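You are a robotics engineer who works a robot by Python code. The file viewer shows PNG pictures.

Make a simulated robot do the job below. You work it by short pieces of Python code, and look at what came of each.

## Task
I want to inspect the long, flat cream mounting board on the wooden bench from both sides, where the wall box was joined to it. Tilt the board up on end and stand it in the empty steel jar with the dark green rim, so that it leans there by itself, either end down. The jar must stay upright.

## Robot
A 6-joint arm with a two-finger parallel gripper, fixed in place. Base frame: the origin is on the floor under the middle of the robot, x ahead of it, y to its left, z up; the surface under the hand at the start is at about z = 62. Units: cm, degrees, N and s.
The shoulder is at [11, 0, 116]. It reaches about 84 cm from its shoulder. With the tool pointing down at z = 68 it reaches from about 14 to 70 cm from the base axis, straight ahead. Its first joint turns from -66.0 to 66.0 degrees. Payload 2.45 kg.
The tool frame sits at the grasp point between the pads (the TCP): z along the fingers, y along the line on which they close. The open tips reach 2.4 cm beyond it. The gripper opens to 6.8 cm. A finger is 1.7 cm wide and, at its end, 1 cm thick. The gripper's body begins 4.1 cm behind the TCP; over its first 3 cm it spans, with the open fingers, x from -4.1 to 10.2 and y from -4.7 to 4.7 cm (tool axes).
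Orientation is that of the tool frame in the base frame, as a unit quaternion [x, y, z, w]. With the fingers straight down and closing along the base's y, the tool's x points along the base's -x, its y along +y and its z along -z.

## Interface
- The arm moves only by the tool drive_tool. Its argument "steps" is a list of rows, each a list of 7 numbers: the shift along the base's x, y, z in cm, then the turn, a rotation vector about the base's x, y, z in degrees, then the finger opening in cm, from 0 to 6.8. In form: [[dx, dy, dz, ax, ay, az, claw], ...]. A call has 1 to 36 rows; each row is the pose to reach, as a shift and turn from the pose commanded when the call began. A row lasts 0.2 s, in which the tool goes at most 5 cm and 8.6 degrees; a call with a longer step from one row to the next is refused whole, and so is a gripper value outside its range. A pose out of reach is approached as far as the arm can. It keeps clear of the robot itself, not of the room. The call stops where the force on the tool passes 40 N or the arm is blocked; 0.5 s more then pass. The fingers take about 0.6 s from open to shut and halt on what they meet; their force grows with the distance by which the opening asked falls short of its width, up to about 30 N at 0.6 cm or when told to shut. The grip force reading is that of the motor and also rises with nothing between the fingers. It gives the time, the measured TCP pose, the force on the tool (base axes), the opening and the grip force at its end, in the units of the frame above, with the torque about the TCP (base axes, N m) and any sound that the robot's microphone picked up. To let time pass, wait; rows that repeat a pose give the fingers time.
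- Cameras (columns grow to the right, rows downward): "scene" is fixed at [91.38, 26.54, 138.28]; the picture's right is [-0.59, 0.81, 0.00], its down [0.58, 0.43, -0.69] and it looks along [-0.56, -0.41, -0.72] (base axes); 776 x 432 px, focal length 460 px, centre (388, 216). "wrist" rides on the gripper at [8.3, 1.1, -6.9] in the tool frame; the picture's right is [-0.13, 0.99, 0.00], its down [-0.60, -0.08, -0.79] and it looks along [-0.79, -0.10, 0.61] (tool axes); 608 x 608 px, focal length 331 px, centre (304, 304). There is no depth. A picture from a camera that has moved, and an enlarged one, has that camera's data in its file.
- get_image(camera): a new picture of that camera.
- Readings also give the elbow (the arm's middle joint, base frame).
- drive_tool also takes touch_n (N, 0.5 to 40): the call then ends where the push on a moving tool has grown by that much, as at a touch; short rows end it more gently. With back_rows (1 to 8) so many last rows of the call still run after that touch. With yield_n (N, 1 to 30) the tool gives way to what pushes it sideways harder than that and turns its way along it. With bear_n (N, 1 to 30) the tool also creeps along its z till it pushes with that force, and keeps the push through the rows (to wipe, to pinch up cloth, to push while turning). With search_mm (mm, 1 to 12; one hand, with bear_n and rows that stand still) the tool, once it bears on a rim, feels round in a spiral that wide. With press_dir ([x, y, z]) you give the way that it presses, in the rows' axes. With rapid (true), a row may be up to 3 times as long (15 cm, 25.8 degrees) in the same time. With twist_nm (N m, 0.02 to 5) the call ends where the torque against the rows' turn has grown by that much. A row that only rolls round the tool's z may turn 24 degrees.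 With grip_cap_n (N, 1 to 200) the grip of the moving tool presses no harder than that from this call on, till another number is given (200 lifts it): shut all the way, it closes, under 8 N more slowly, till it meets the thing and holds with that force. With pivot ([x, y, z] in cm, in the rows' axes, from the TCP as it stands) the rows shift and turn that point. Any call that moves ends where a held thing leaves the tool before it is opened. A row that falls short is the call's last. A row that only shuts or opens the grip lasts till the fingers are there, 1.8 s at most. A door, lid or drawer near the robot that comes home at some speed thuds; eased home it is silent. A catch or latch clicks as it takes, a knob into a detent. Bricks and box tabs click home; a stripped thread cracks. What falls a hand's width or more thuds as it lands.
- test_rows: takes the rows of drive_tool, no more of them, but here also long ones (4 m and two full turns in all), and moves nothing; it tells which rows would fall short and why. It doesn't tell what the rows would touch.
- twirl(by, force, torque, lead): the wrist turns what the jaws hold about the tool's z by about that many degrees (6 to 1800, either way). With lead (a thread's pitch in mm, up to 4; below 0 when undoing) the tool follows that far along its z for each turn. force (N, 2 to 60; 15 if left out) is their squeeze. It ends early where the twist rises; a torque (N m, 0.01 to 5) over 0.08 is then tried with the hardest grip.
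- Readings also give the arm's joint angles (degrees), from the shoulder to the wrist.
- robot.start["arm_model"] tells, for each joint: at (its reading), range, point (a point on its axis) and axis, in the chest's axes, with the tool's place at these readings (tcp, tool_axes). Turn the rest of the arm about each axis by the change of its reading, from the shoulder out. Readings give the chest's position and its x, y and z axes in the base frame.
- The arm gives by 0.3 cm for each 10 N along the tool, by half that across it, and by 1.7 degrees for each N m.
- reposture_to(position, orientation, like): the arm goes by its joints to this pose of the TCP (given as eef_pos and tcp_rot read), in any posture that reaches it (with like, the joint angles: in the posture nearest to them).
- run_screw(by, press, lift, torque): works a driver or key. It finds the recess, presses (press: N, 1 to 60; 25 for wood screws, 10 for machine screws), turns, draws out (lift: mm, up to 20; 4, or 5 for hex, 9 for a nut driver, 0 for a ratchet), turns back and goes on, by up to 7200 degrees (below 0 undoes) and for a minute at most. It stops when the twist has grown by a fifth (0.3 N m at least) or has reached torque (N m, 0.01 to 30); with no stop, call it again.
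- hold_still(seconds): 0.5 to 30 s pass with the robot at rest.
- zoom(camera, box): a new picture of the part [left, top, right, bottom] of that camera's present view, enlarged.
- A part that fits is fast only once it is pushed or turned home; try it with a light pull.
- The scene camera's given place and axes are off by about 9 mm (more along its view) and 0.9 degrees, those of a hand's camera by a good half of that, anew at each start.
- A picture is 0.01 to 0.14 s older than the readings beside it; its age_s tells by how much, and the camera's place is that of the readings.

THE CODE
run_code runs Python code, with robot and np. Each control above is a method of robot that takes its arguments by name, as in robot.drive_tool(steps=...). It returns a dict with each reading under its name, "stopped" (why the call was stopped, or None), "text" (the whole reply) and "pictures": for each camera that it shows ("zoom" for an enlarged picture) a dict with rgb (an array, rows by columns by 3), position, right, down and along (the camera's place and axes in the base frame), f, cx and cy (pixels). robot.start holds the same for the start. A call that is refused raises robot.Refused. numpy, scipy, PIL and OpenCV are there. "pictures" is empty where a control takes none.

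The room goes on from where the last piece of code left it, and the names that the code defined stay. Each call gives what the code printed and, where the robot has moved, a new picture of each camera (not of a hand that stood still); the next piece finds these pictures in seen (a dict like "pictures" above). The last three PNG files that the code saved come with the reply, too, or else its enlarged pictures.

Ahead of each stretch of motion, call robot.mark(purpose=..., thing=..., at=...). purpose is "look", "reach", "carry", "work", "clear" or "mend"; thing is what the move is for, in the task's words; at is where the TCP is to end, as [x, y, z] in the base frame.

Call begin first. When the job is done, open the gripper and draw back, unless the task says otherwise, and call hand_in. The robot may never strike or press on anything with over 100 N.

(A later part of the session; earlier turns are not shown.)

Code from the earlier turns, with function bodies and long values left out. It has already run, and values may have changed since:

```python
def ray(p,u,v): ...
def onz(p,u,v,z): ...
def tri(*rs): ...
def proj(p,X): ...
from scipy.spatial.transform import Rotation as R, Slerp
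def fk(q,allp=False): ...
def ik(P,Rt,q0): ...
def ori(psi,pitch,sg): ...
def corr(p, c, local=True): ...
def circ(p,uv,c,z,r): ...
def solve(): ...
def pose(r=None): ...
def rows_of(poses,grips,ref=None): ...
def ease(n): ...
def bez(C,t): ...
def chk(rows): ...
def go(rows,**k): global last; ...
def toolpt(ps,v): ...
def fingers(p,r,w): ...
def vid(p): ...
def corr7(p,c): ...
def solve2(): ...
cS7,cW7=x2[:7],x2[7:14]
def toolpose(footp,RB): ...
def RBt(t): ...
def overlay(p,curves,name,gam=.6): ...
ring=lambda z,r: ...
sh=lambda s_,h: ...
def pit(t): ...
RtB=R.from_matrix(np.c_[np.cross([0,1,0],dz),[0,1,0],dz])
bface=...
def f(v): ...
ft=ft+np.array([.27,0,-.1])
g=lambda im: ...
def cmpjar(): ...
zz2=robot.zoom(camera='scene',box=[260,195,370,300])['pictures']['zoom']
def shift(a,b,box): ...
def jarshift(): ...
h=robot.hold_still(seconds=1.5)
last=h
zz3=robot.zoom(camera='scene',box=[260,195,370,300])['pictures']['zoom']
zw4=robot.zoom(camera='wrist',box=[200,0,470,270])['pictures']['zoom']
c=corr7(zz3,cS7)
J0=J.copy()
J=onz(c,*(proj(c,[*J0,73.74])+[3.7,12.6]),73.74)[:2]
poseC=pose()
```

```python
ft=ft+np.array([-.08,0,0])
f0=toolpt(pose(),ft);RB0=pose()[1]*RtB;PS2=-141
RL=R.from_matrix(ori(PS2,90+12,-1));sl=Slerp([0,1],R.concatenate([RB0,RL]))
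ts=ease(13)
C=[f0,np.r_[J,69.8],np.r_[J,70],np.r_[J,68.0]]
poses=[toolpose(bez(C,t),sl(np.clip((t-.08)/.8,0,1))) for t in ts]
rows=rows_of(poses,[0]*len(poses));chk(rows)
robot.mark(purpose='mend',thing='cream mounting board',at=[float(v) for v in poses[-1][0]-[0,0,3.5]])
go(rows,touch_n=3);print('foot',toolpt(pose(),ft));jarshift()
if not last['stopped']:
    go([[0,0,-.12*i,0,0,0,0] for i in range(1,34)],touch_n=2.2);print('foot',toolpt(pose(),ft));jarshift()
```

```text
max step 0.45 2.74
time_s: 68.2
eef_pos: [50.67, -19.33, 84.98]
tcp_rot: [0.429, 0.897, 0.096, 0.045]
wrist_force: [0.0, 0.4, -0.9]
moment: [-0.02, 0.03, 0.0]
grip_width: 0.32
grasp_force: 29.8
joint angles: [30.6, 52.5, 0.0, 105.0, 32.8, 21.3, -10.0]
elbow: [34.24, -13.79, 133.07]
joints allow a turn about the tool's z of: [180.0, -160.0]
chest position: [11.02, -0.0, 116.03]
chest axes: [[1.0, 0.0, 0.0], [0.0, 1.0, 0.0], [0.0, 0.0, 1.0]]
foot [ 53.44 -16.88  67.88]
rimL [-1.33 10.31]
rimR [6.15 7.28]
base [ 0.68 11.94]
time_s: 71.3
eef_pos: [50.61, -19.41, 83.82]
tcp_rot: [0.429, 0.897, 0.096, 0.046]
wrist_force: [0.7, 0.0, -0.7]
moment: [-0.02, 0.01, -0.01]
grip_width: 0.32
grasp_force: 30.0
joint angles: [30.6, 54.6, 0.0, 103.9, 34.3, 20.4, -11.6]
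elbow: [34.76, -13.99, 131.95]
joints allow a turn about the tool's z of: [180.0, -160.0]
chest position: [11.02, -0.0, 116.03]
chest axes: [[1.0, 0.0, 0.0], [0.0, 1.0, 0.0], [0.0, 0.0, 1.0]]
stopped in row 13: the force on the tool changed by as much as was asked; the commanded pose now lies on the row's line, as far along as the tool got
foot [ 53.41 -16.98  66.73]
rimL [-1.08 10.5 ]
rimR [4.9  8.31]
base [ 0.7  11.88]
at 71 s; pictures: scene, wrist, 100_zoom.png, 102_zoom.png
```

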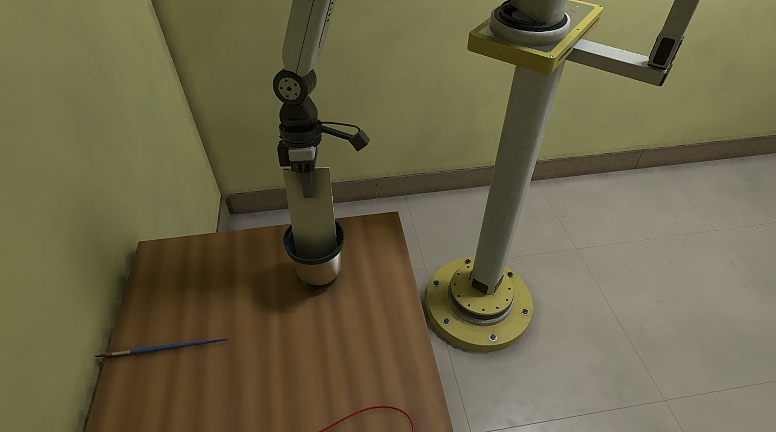

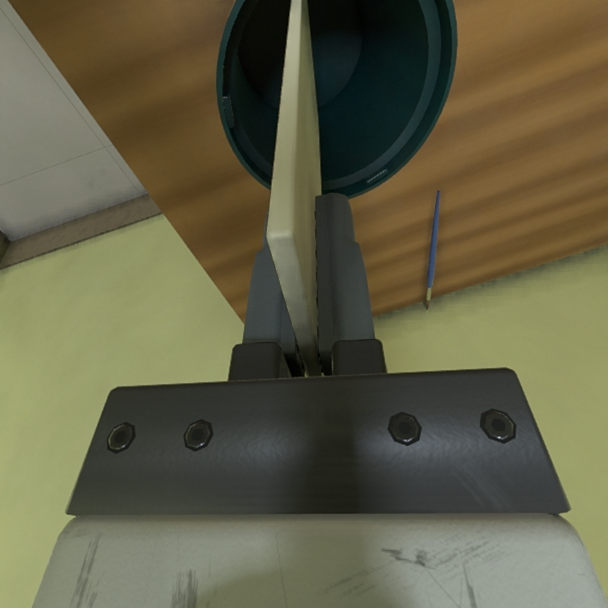

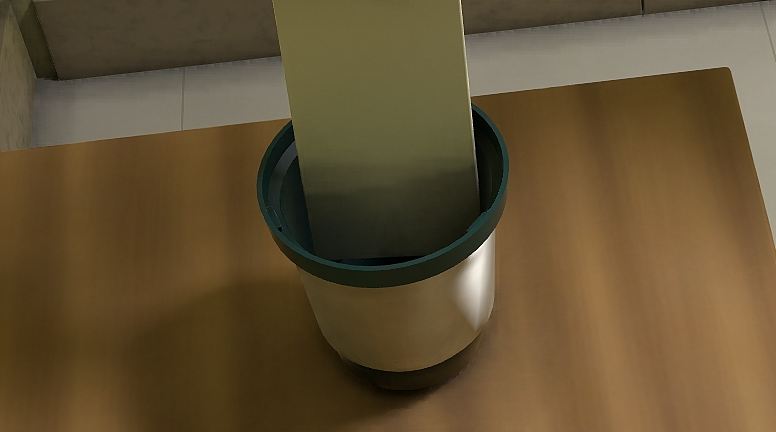

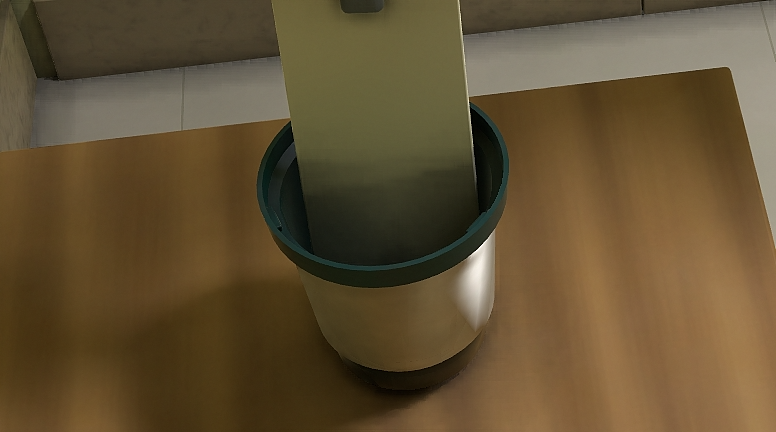

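```python
robot.mark(purpose='carry',thing='cream mounting board',at=[float(v) for v in pose()[0]])
go([[0,0,0,0,0,0,0]]*7,bear_n=3.5,press_dir=[0,0,-1]);print('foot',toolpt(pose(),ft));jarshift()
print('tool-frame moment',pose()[1].inv().apply(last['moment']))
```

```text
time_s: 72.9
eef_pos: [50.67, -19.48, 83.8]
tcp_rot: [0.429, 0.897, 0.096, 0.046]
wrist_force: [-0.5, -1.0, 5.3]
mean force: [-0.19, -0.64, 2.01]
moment: [0.04, -0.02, 0.04]
grip_width: 0.32
grasp_force: 30.3
joint angles: [30.6, 54.7, 0.0, 104.0, 34.7, 20.3, -12.1]
elbow: [34.76, -13.99, 131.95]
joints allow a turn about the tool's z of: [180.0, -160.0]
chest position: [11.01, -0.0, 116.03]
chest axes: [[1.0, 0.0, 0.0001], [0.0, 1.0, 0.0], [-0.0001, 0.0, 1.0]]
foot [ 53.47 -17.05  66.71]
rimL [-0.99 10.34]
rimR [5.08 8.25]
base [ 0.73 11.84]
tool-frame moment [-0.04  0.03 -0.04]
at 73 s; pictures: scene, wrist, 105_zoom.png
```

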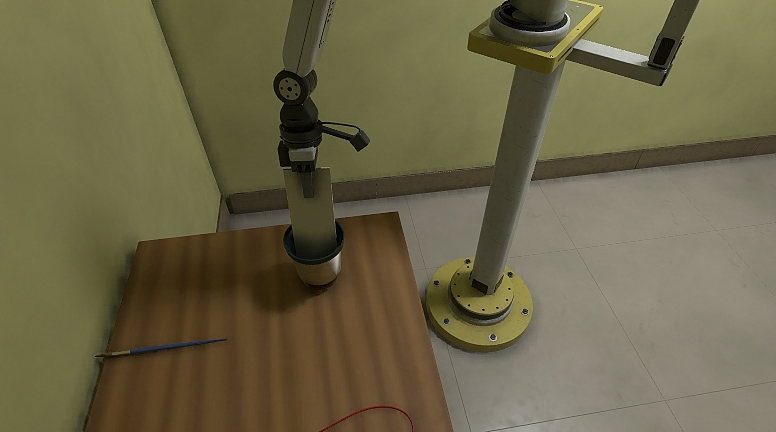

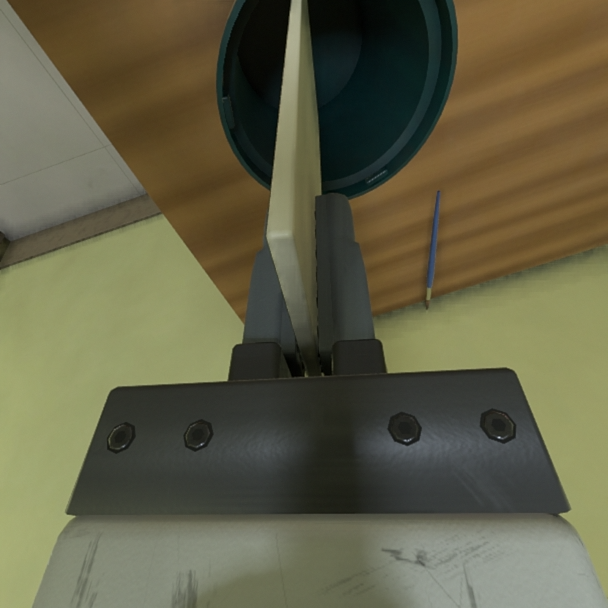

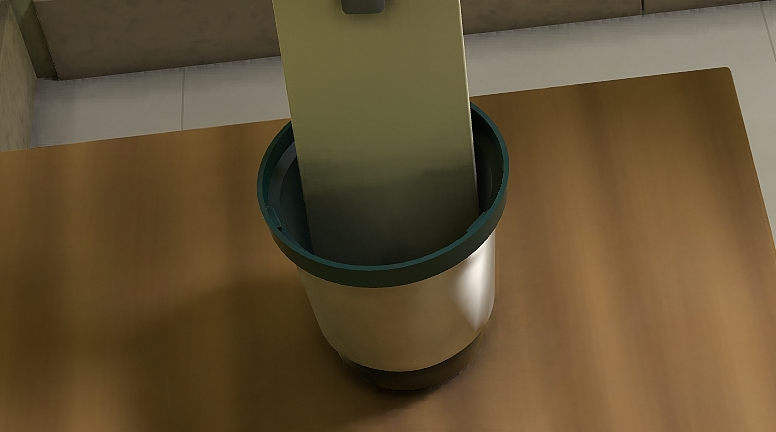

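```python
p0,r0=pose();f0=toolpt(pose(),ft)
n=13;ts=np.arange(1,n+1)/n
RB0=r0*RtB;sl=Slerp([0,1],R.concatenate([RB0,R.from_matrix(ori(PS2,90+17.5,-1))]))
poses=[toolpose(f0+[0,0,.3*t],sl(t*t*(3-2*t))) for t in ts]
robot.mark(purpose='clear',thing='cream mounting board',at=[float(v) for v in poses[-1][0]])
go(rows_of(poses,np.linspace(1.25,6.2,n)));jarshift()
zz5=robot.zoom(camera='scene',box=[240,130,390,300])
```

```text
time_s: 76.0
eef_pos: [49.43, -20.26, 83.5]
tcp_rot: [0.425, 0.893, 0.134, 0.068]
wrist_force: [-0.4, 0.0, -0.2]
moment: [0.01, 0.0, 0.03]
grip_width: 6.2
grasp_force: 0.0
joint angles: [34.6, 54.9, 0.0, 105.9, 51.6, 21.3, -32.4]
elbow: [33.64, -15.94, 132.12]
joints allow a turn about the tool's z of: [200.0, -140.0]
chest position: [11.02, -0.0, 116.03]
chest axes: [[1.0, 0.0, 0.0], [0.0, 1.0, 0.0], [0.0, 0.0, 1.0]]
rimL [-0.91 10.77]
rimR [5.06 8.15]
base [ 0.84 11.7 ]
at 76 s; pictures: scene, wrist, 108_zoom.png, 109_zoom.png
```

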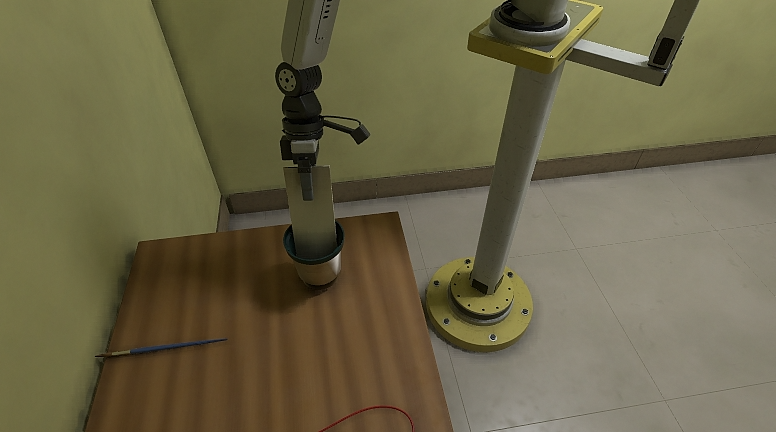

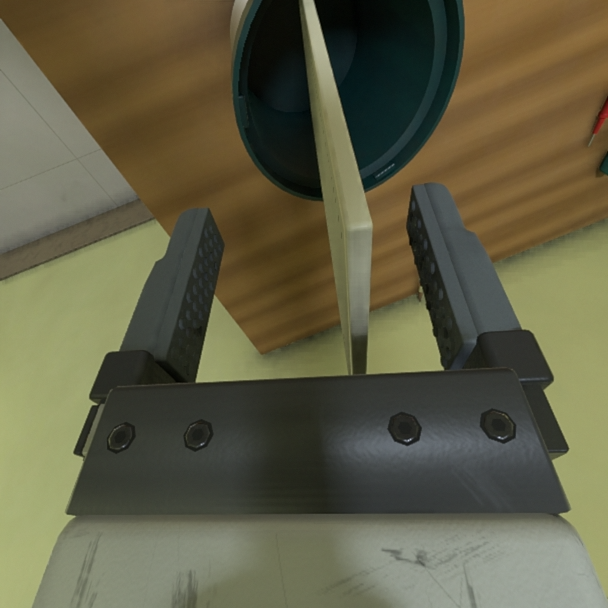

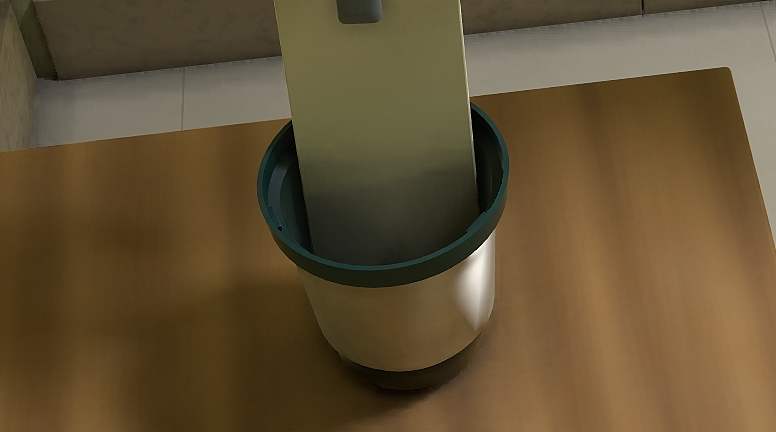

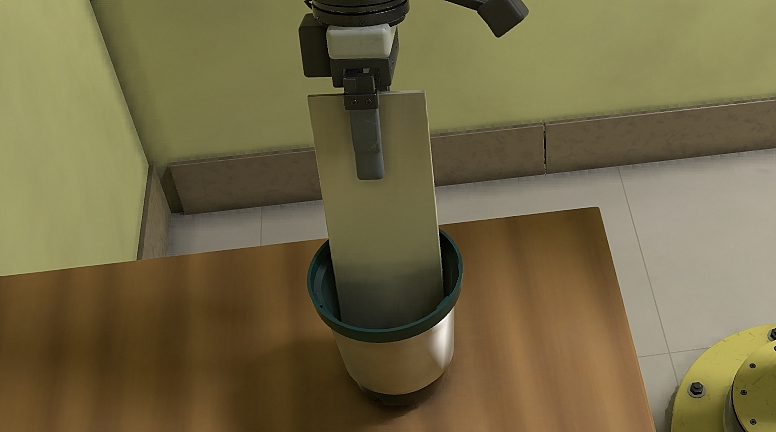

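```python
up=-ori(PS2,90+15,-1)[:,2]
robot.mark(purpose='clear',thing='cream mounting board',at=[float(v) for v in pose()[0]+17*up])
go([[*map(float,17*t*up),0,0,0,6.8] for t in ease(11)])
A_=robot.zoom(camera='scene',box=[240,130,390,300])['pictures']['zoom'];Aw=robot.zoom(camera='wrist',box=[200,0,420,220])['pictures']['zoom']
h=robot.hold_still(seconds=2.5);print(h['text'])
B_=robot.zoom(camera='scene',box=[240,130,390,300])['pictures']['zoom'];Bw=robot.zoom(camera='wrist',box=[200,0,420,220])['pictures']['zoom']
print('top shift',shift(A_,B_,(295,75,440,130)),'wrist shift',shift(Aw,Bw,(200,10,450,300)))
```

```text
time_s: 78.7
eef_pos: [45.96, -23.13, 99.93]
tcp_rot: [0.425, 0.893, 0.134, 0.068]
wrist_force: [0.4, 0.2, 0.4]
moment: [-0.01, -0.03, 0.04]
grip_width: 6.81
grasp_force: 0.0
joint angles: [40.5, 28.3, 0.0, 114.7, 29.2, 36.9, -13.0]
elbow: [23.99, -11.17, 142.4]
joints allow a turn about the tool's z of: [180.0, -160.0]
chest position: [11.02, -0.0, 116.03]
chest axes: [[1.0, 0.0, 0.0], [0.0, 1.0, 0.0], [0.0, 0.0, 1.0]]
time_s: 81.2
eef_pos: [45.97, -23.13, 99.92]
tcp_rot: [0.425, 0.893, 0.134, 0.068]
wrist_force: [-0.1, -0.1, 0.9]
mean force: [-0.08, -0.05, -0.1]
moment: [0.0, 0.04, 0.03]
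grip_width: 6.81
grasp_force: 0.0
joint angles: [40.5, 28.3, 0.0, 114.7, 29.2, 36.9, -13.0]
elbow: [24.28, -11.36, 142.61]
chest position: [11.02, -0.0, 116.03]
chest axes: [[1.0, 0.0, 0.0], [0.0, 1.0, 0.0], [0.0, 0.0, 1.0]]
top shift [ 0.43 -5.61] wrist shift [-12.71   8.36]
at 81 s; pictures: scene, wrist, 113_zoom.png, 115_zoom.png, 116_zoom.png
```

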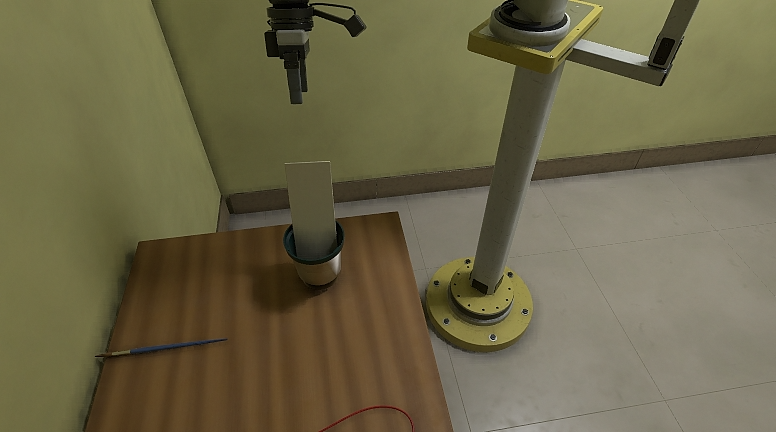

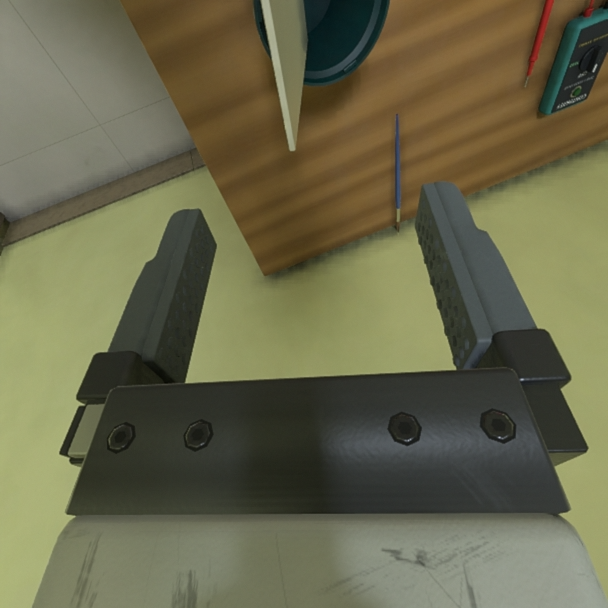

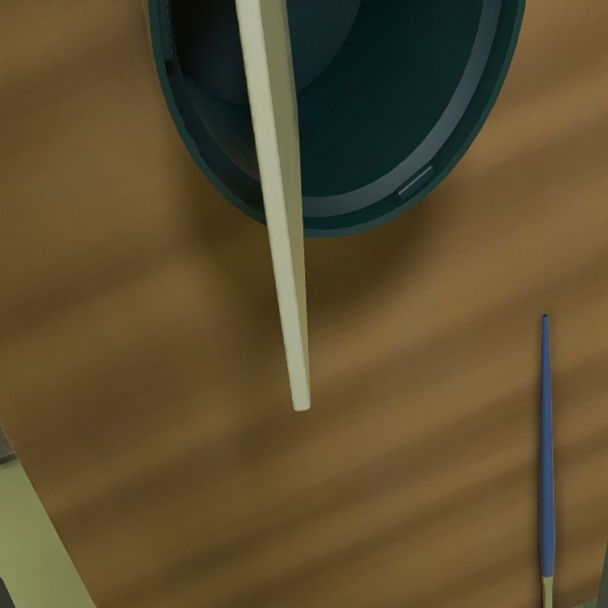

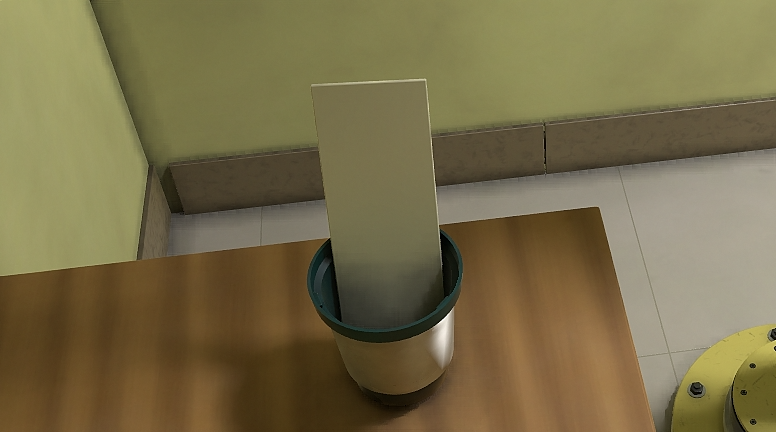

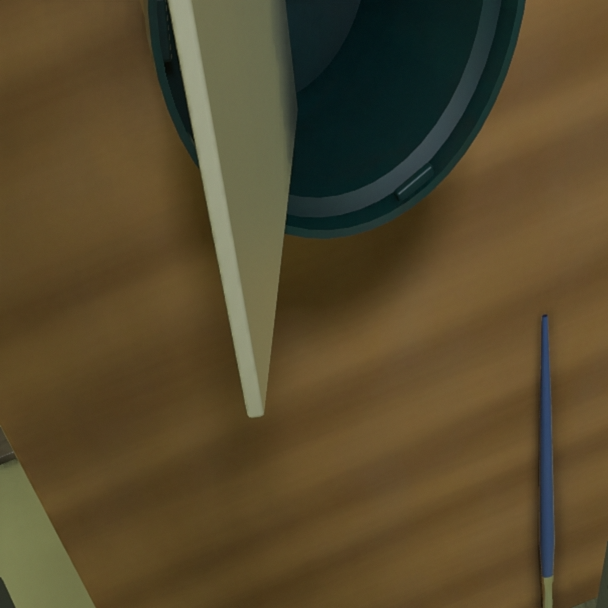

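```python
for i in range(4):
    h=robot.hold_still(seconds=2.5)
    C_=robot.zoom(camera='scene',box=[240,130,390,300])['pictures']['zoom']
    d_=shift(B_,C_,(295,65,440,120));print(h['time_s'],'top',d_,'jar',shift(B_,C_,(320,335,470,410)),h.get('heard'));B_=C_
    if np.abs(d_).max()<.08:break
c=corr7(C_,cS7)
for L in (18,20,22,24):
    print(L,proj(c,np.r_[J,66.7]+R.from_matrix(ori(PS2,90+L,-1)).apply([(-3.94,-.2,-20.37),(3.94,-.2,-20.37)])).ravel())
Cw=robot.zoom(camera='wrist',box=[200,0,420,220])
```

```text
83.7 top [ 0.01 -0.01] jar [-0.    0.02] None
18 [311.89  85.84 426.78  81.67]
20 [313.37  82.31 427.37  78.18]
22 [314.88  79.16 427.97  75.08]
24 [316.4   76.41 428.59  72.37]
at 84 s; pictures: scene, wrist, 119_zoom.png, 120_zoom.png
```

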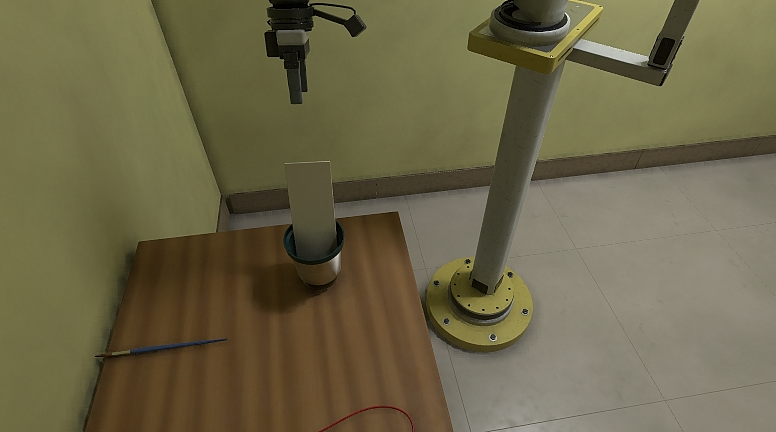

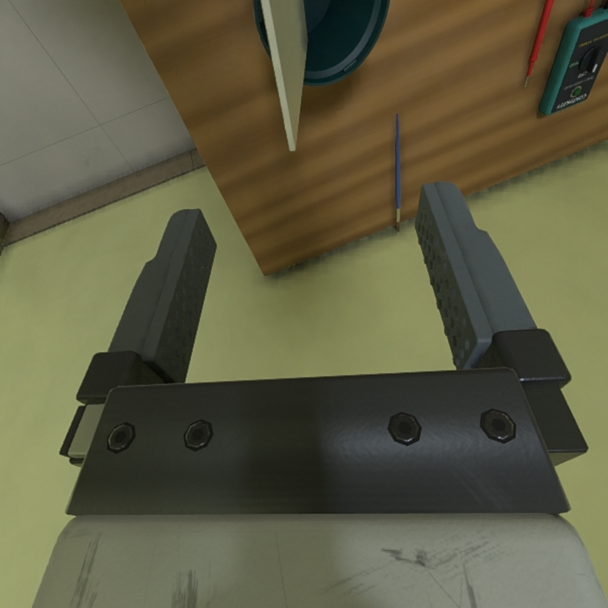

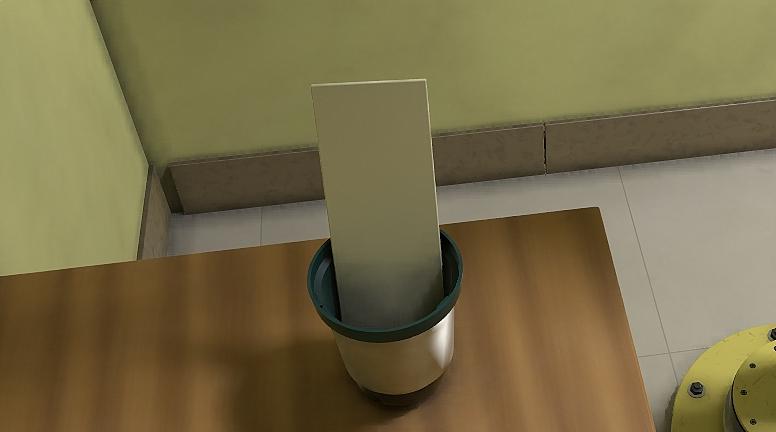

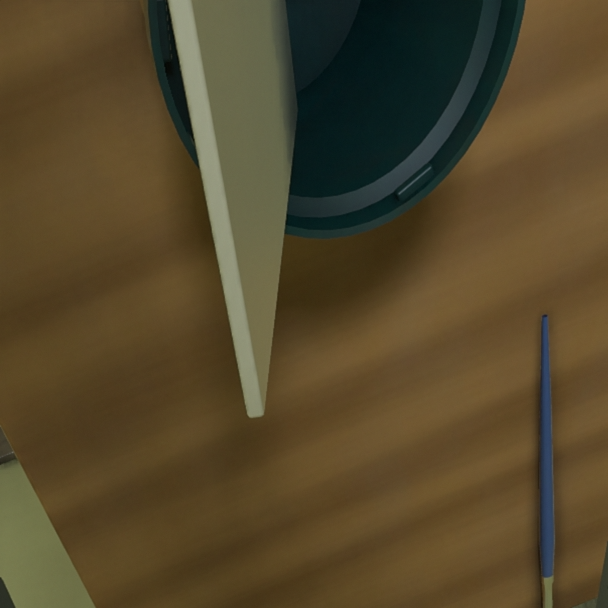

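Request:
hand_in()

```text
Handed in.
```

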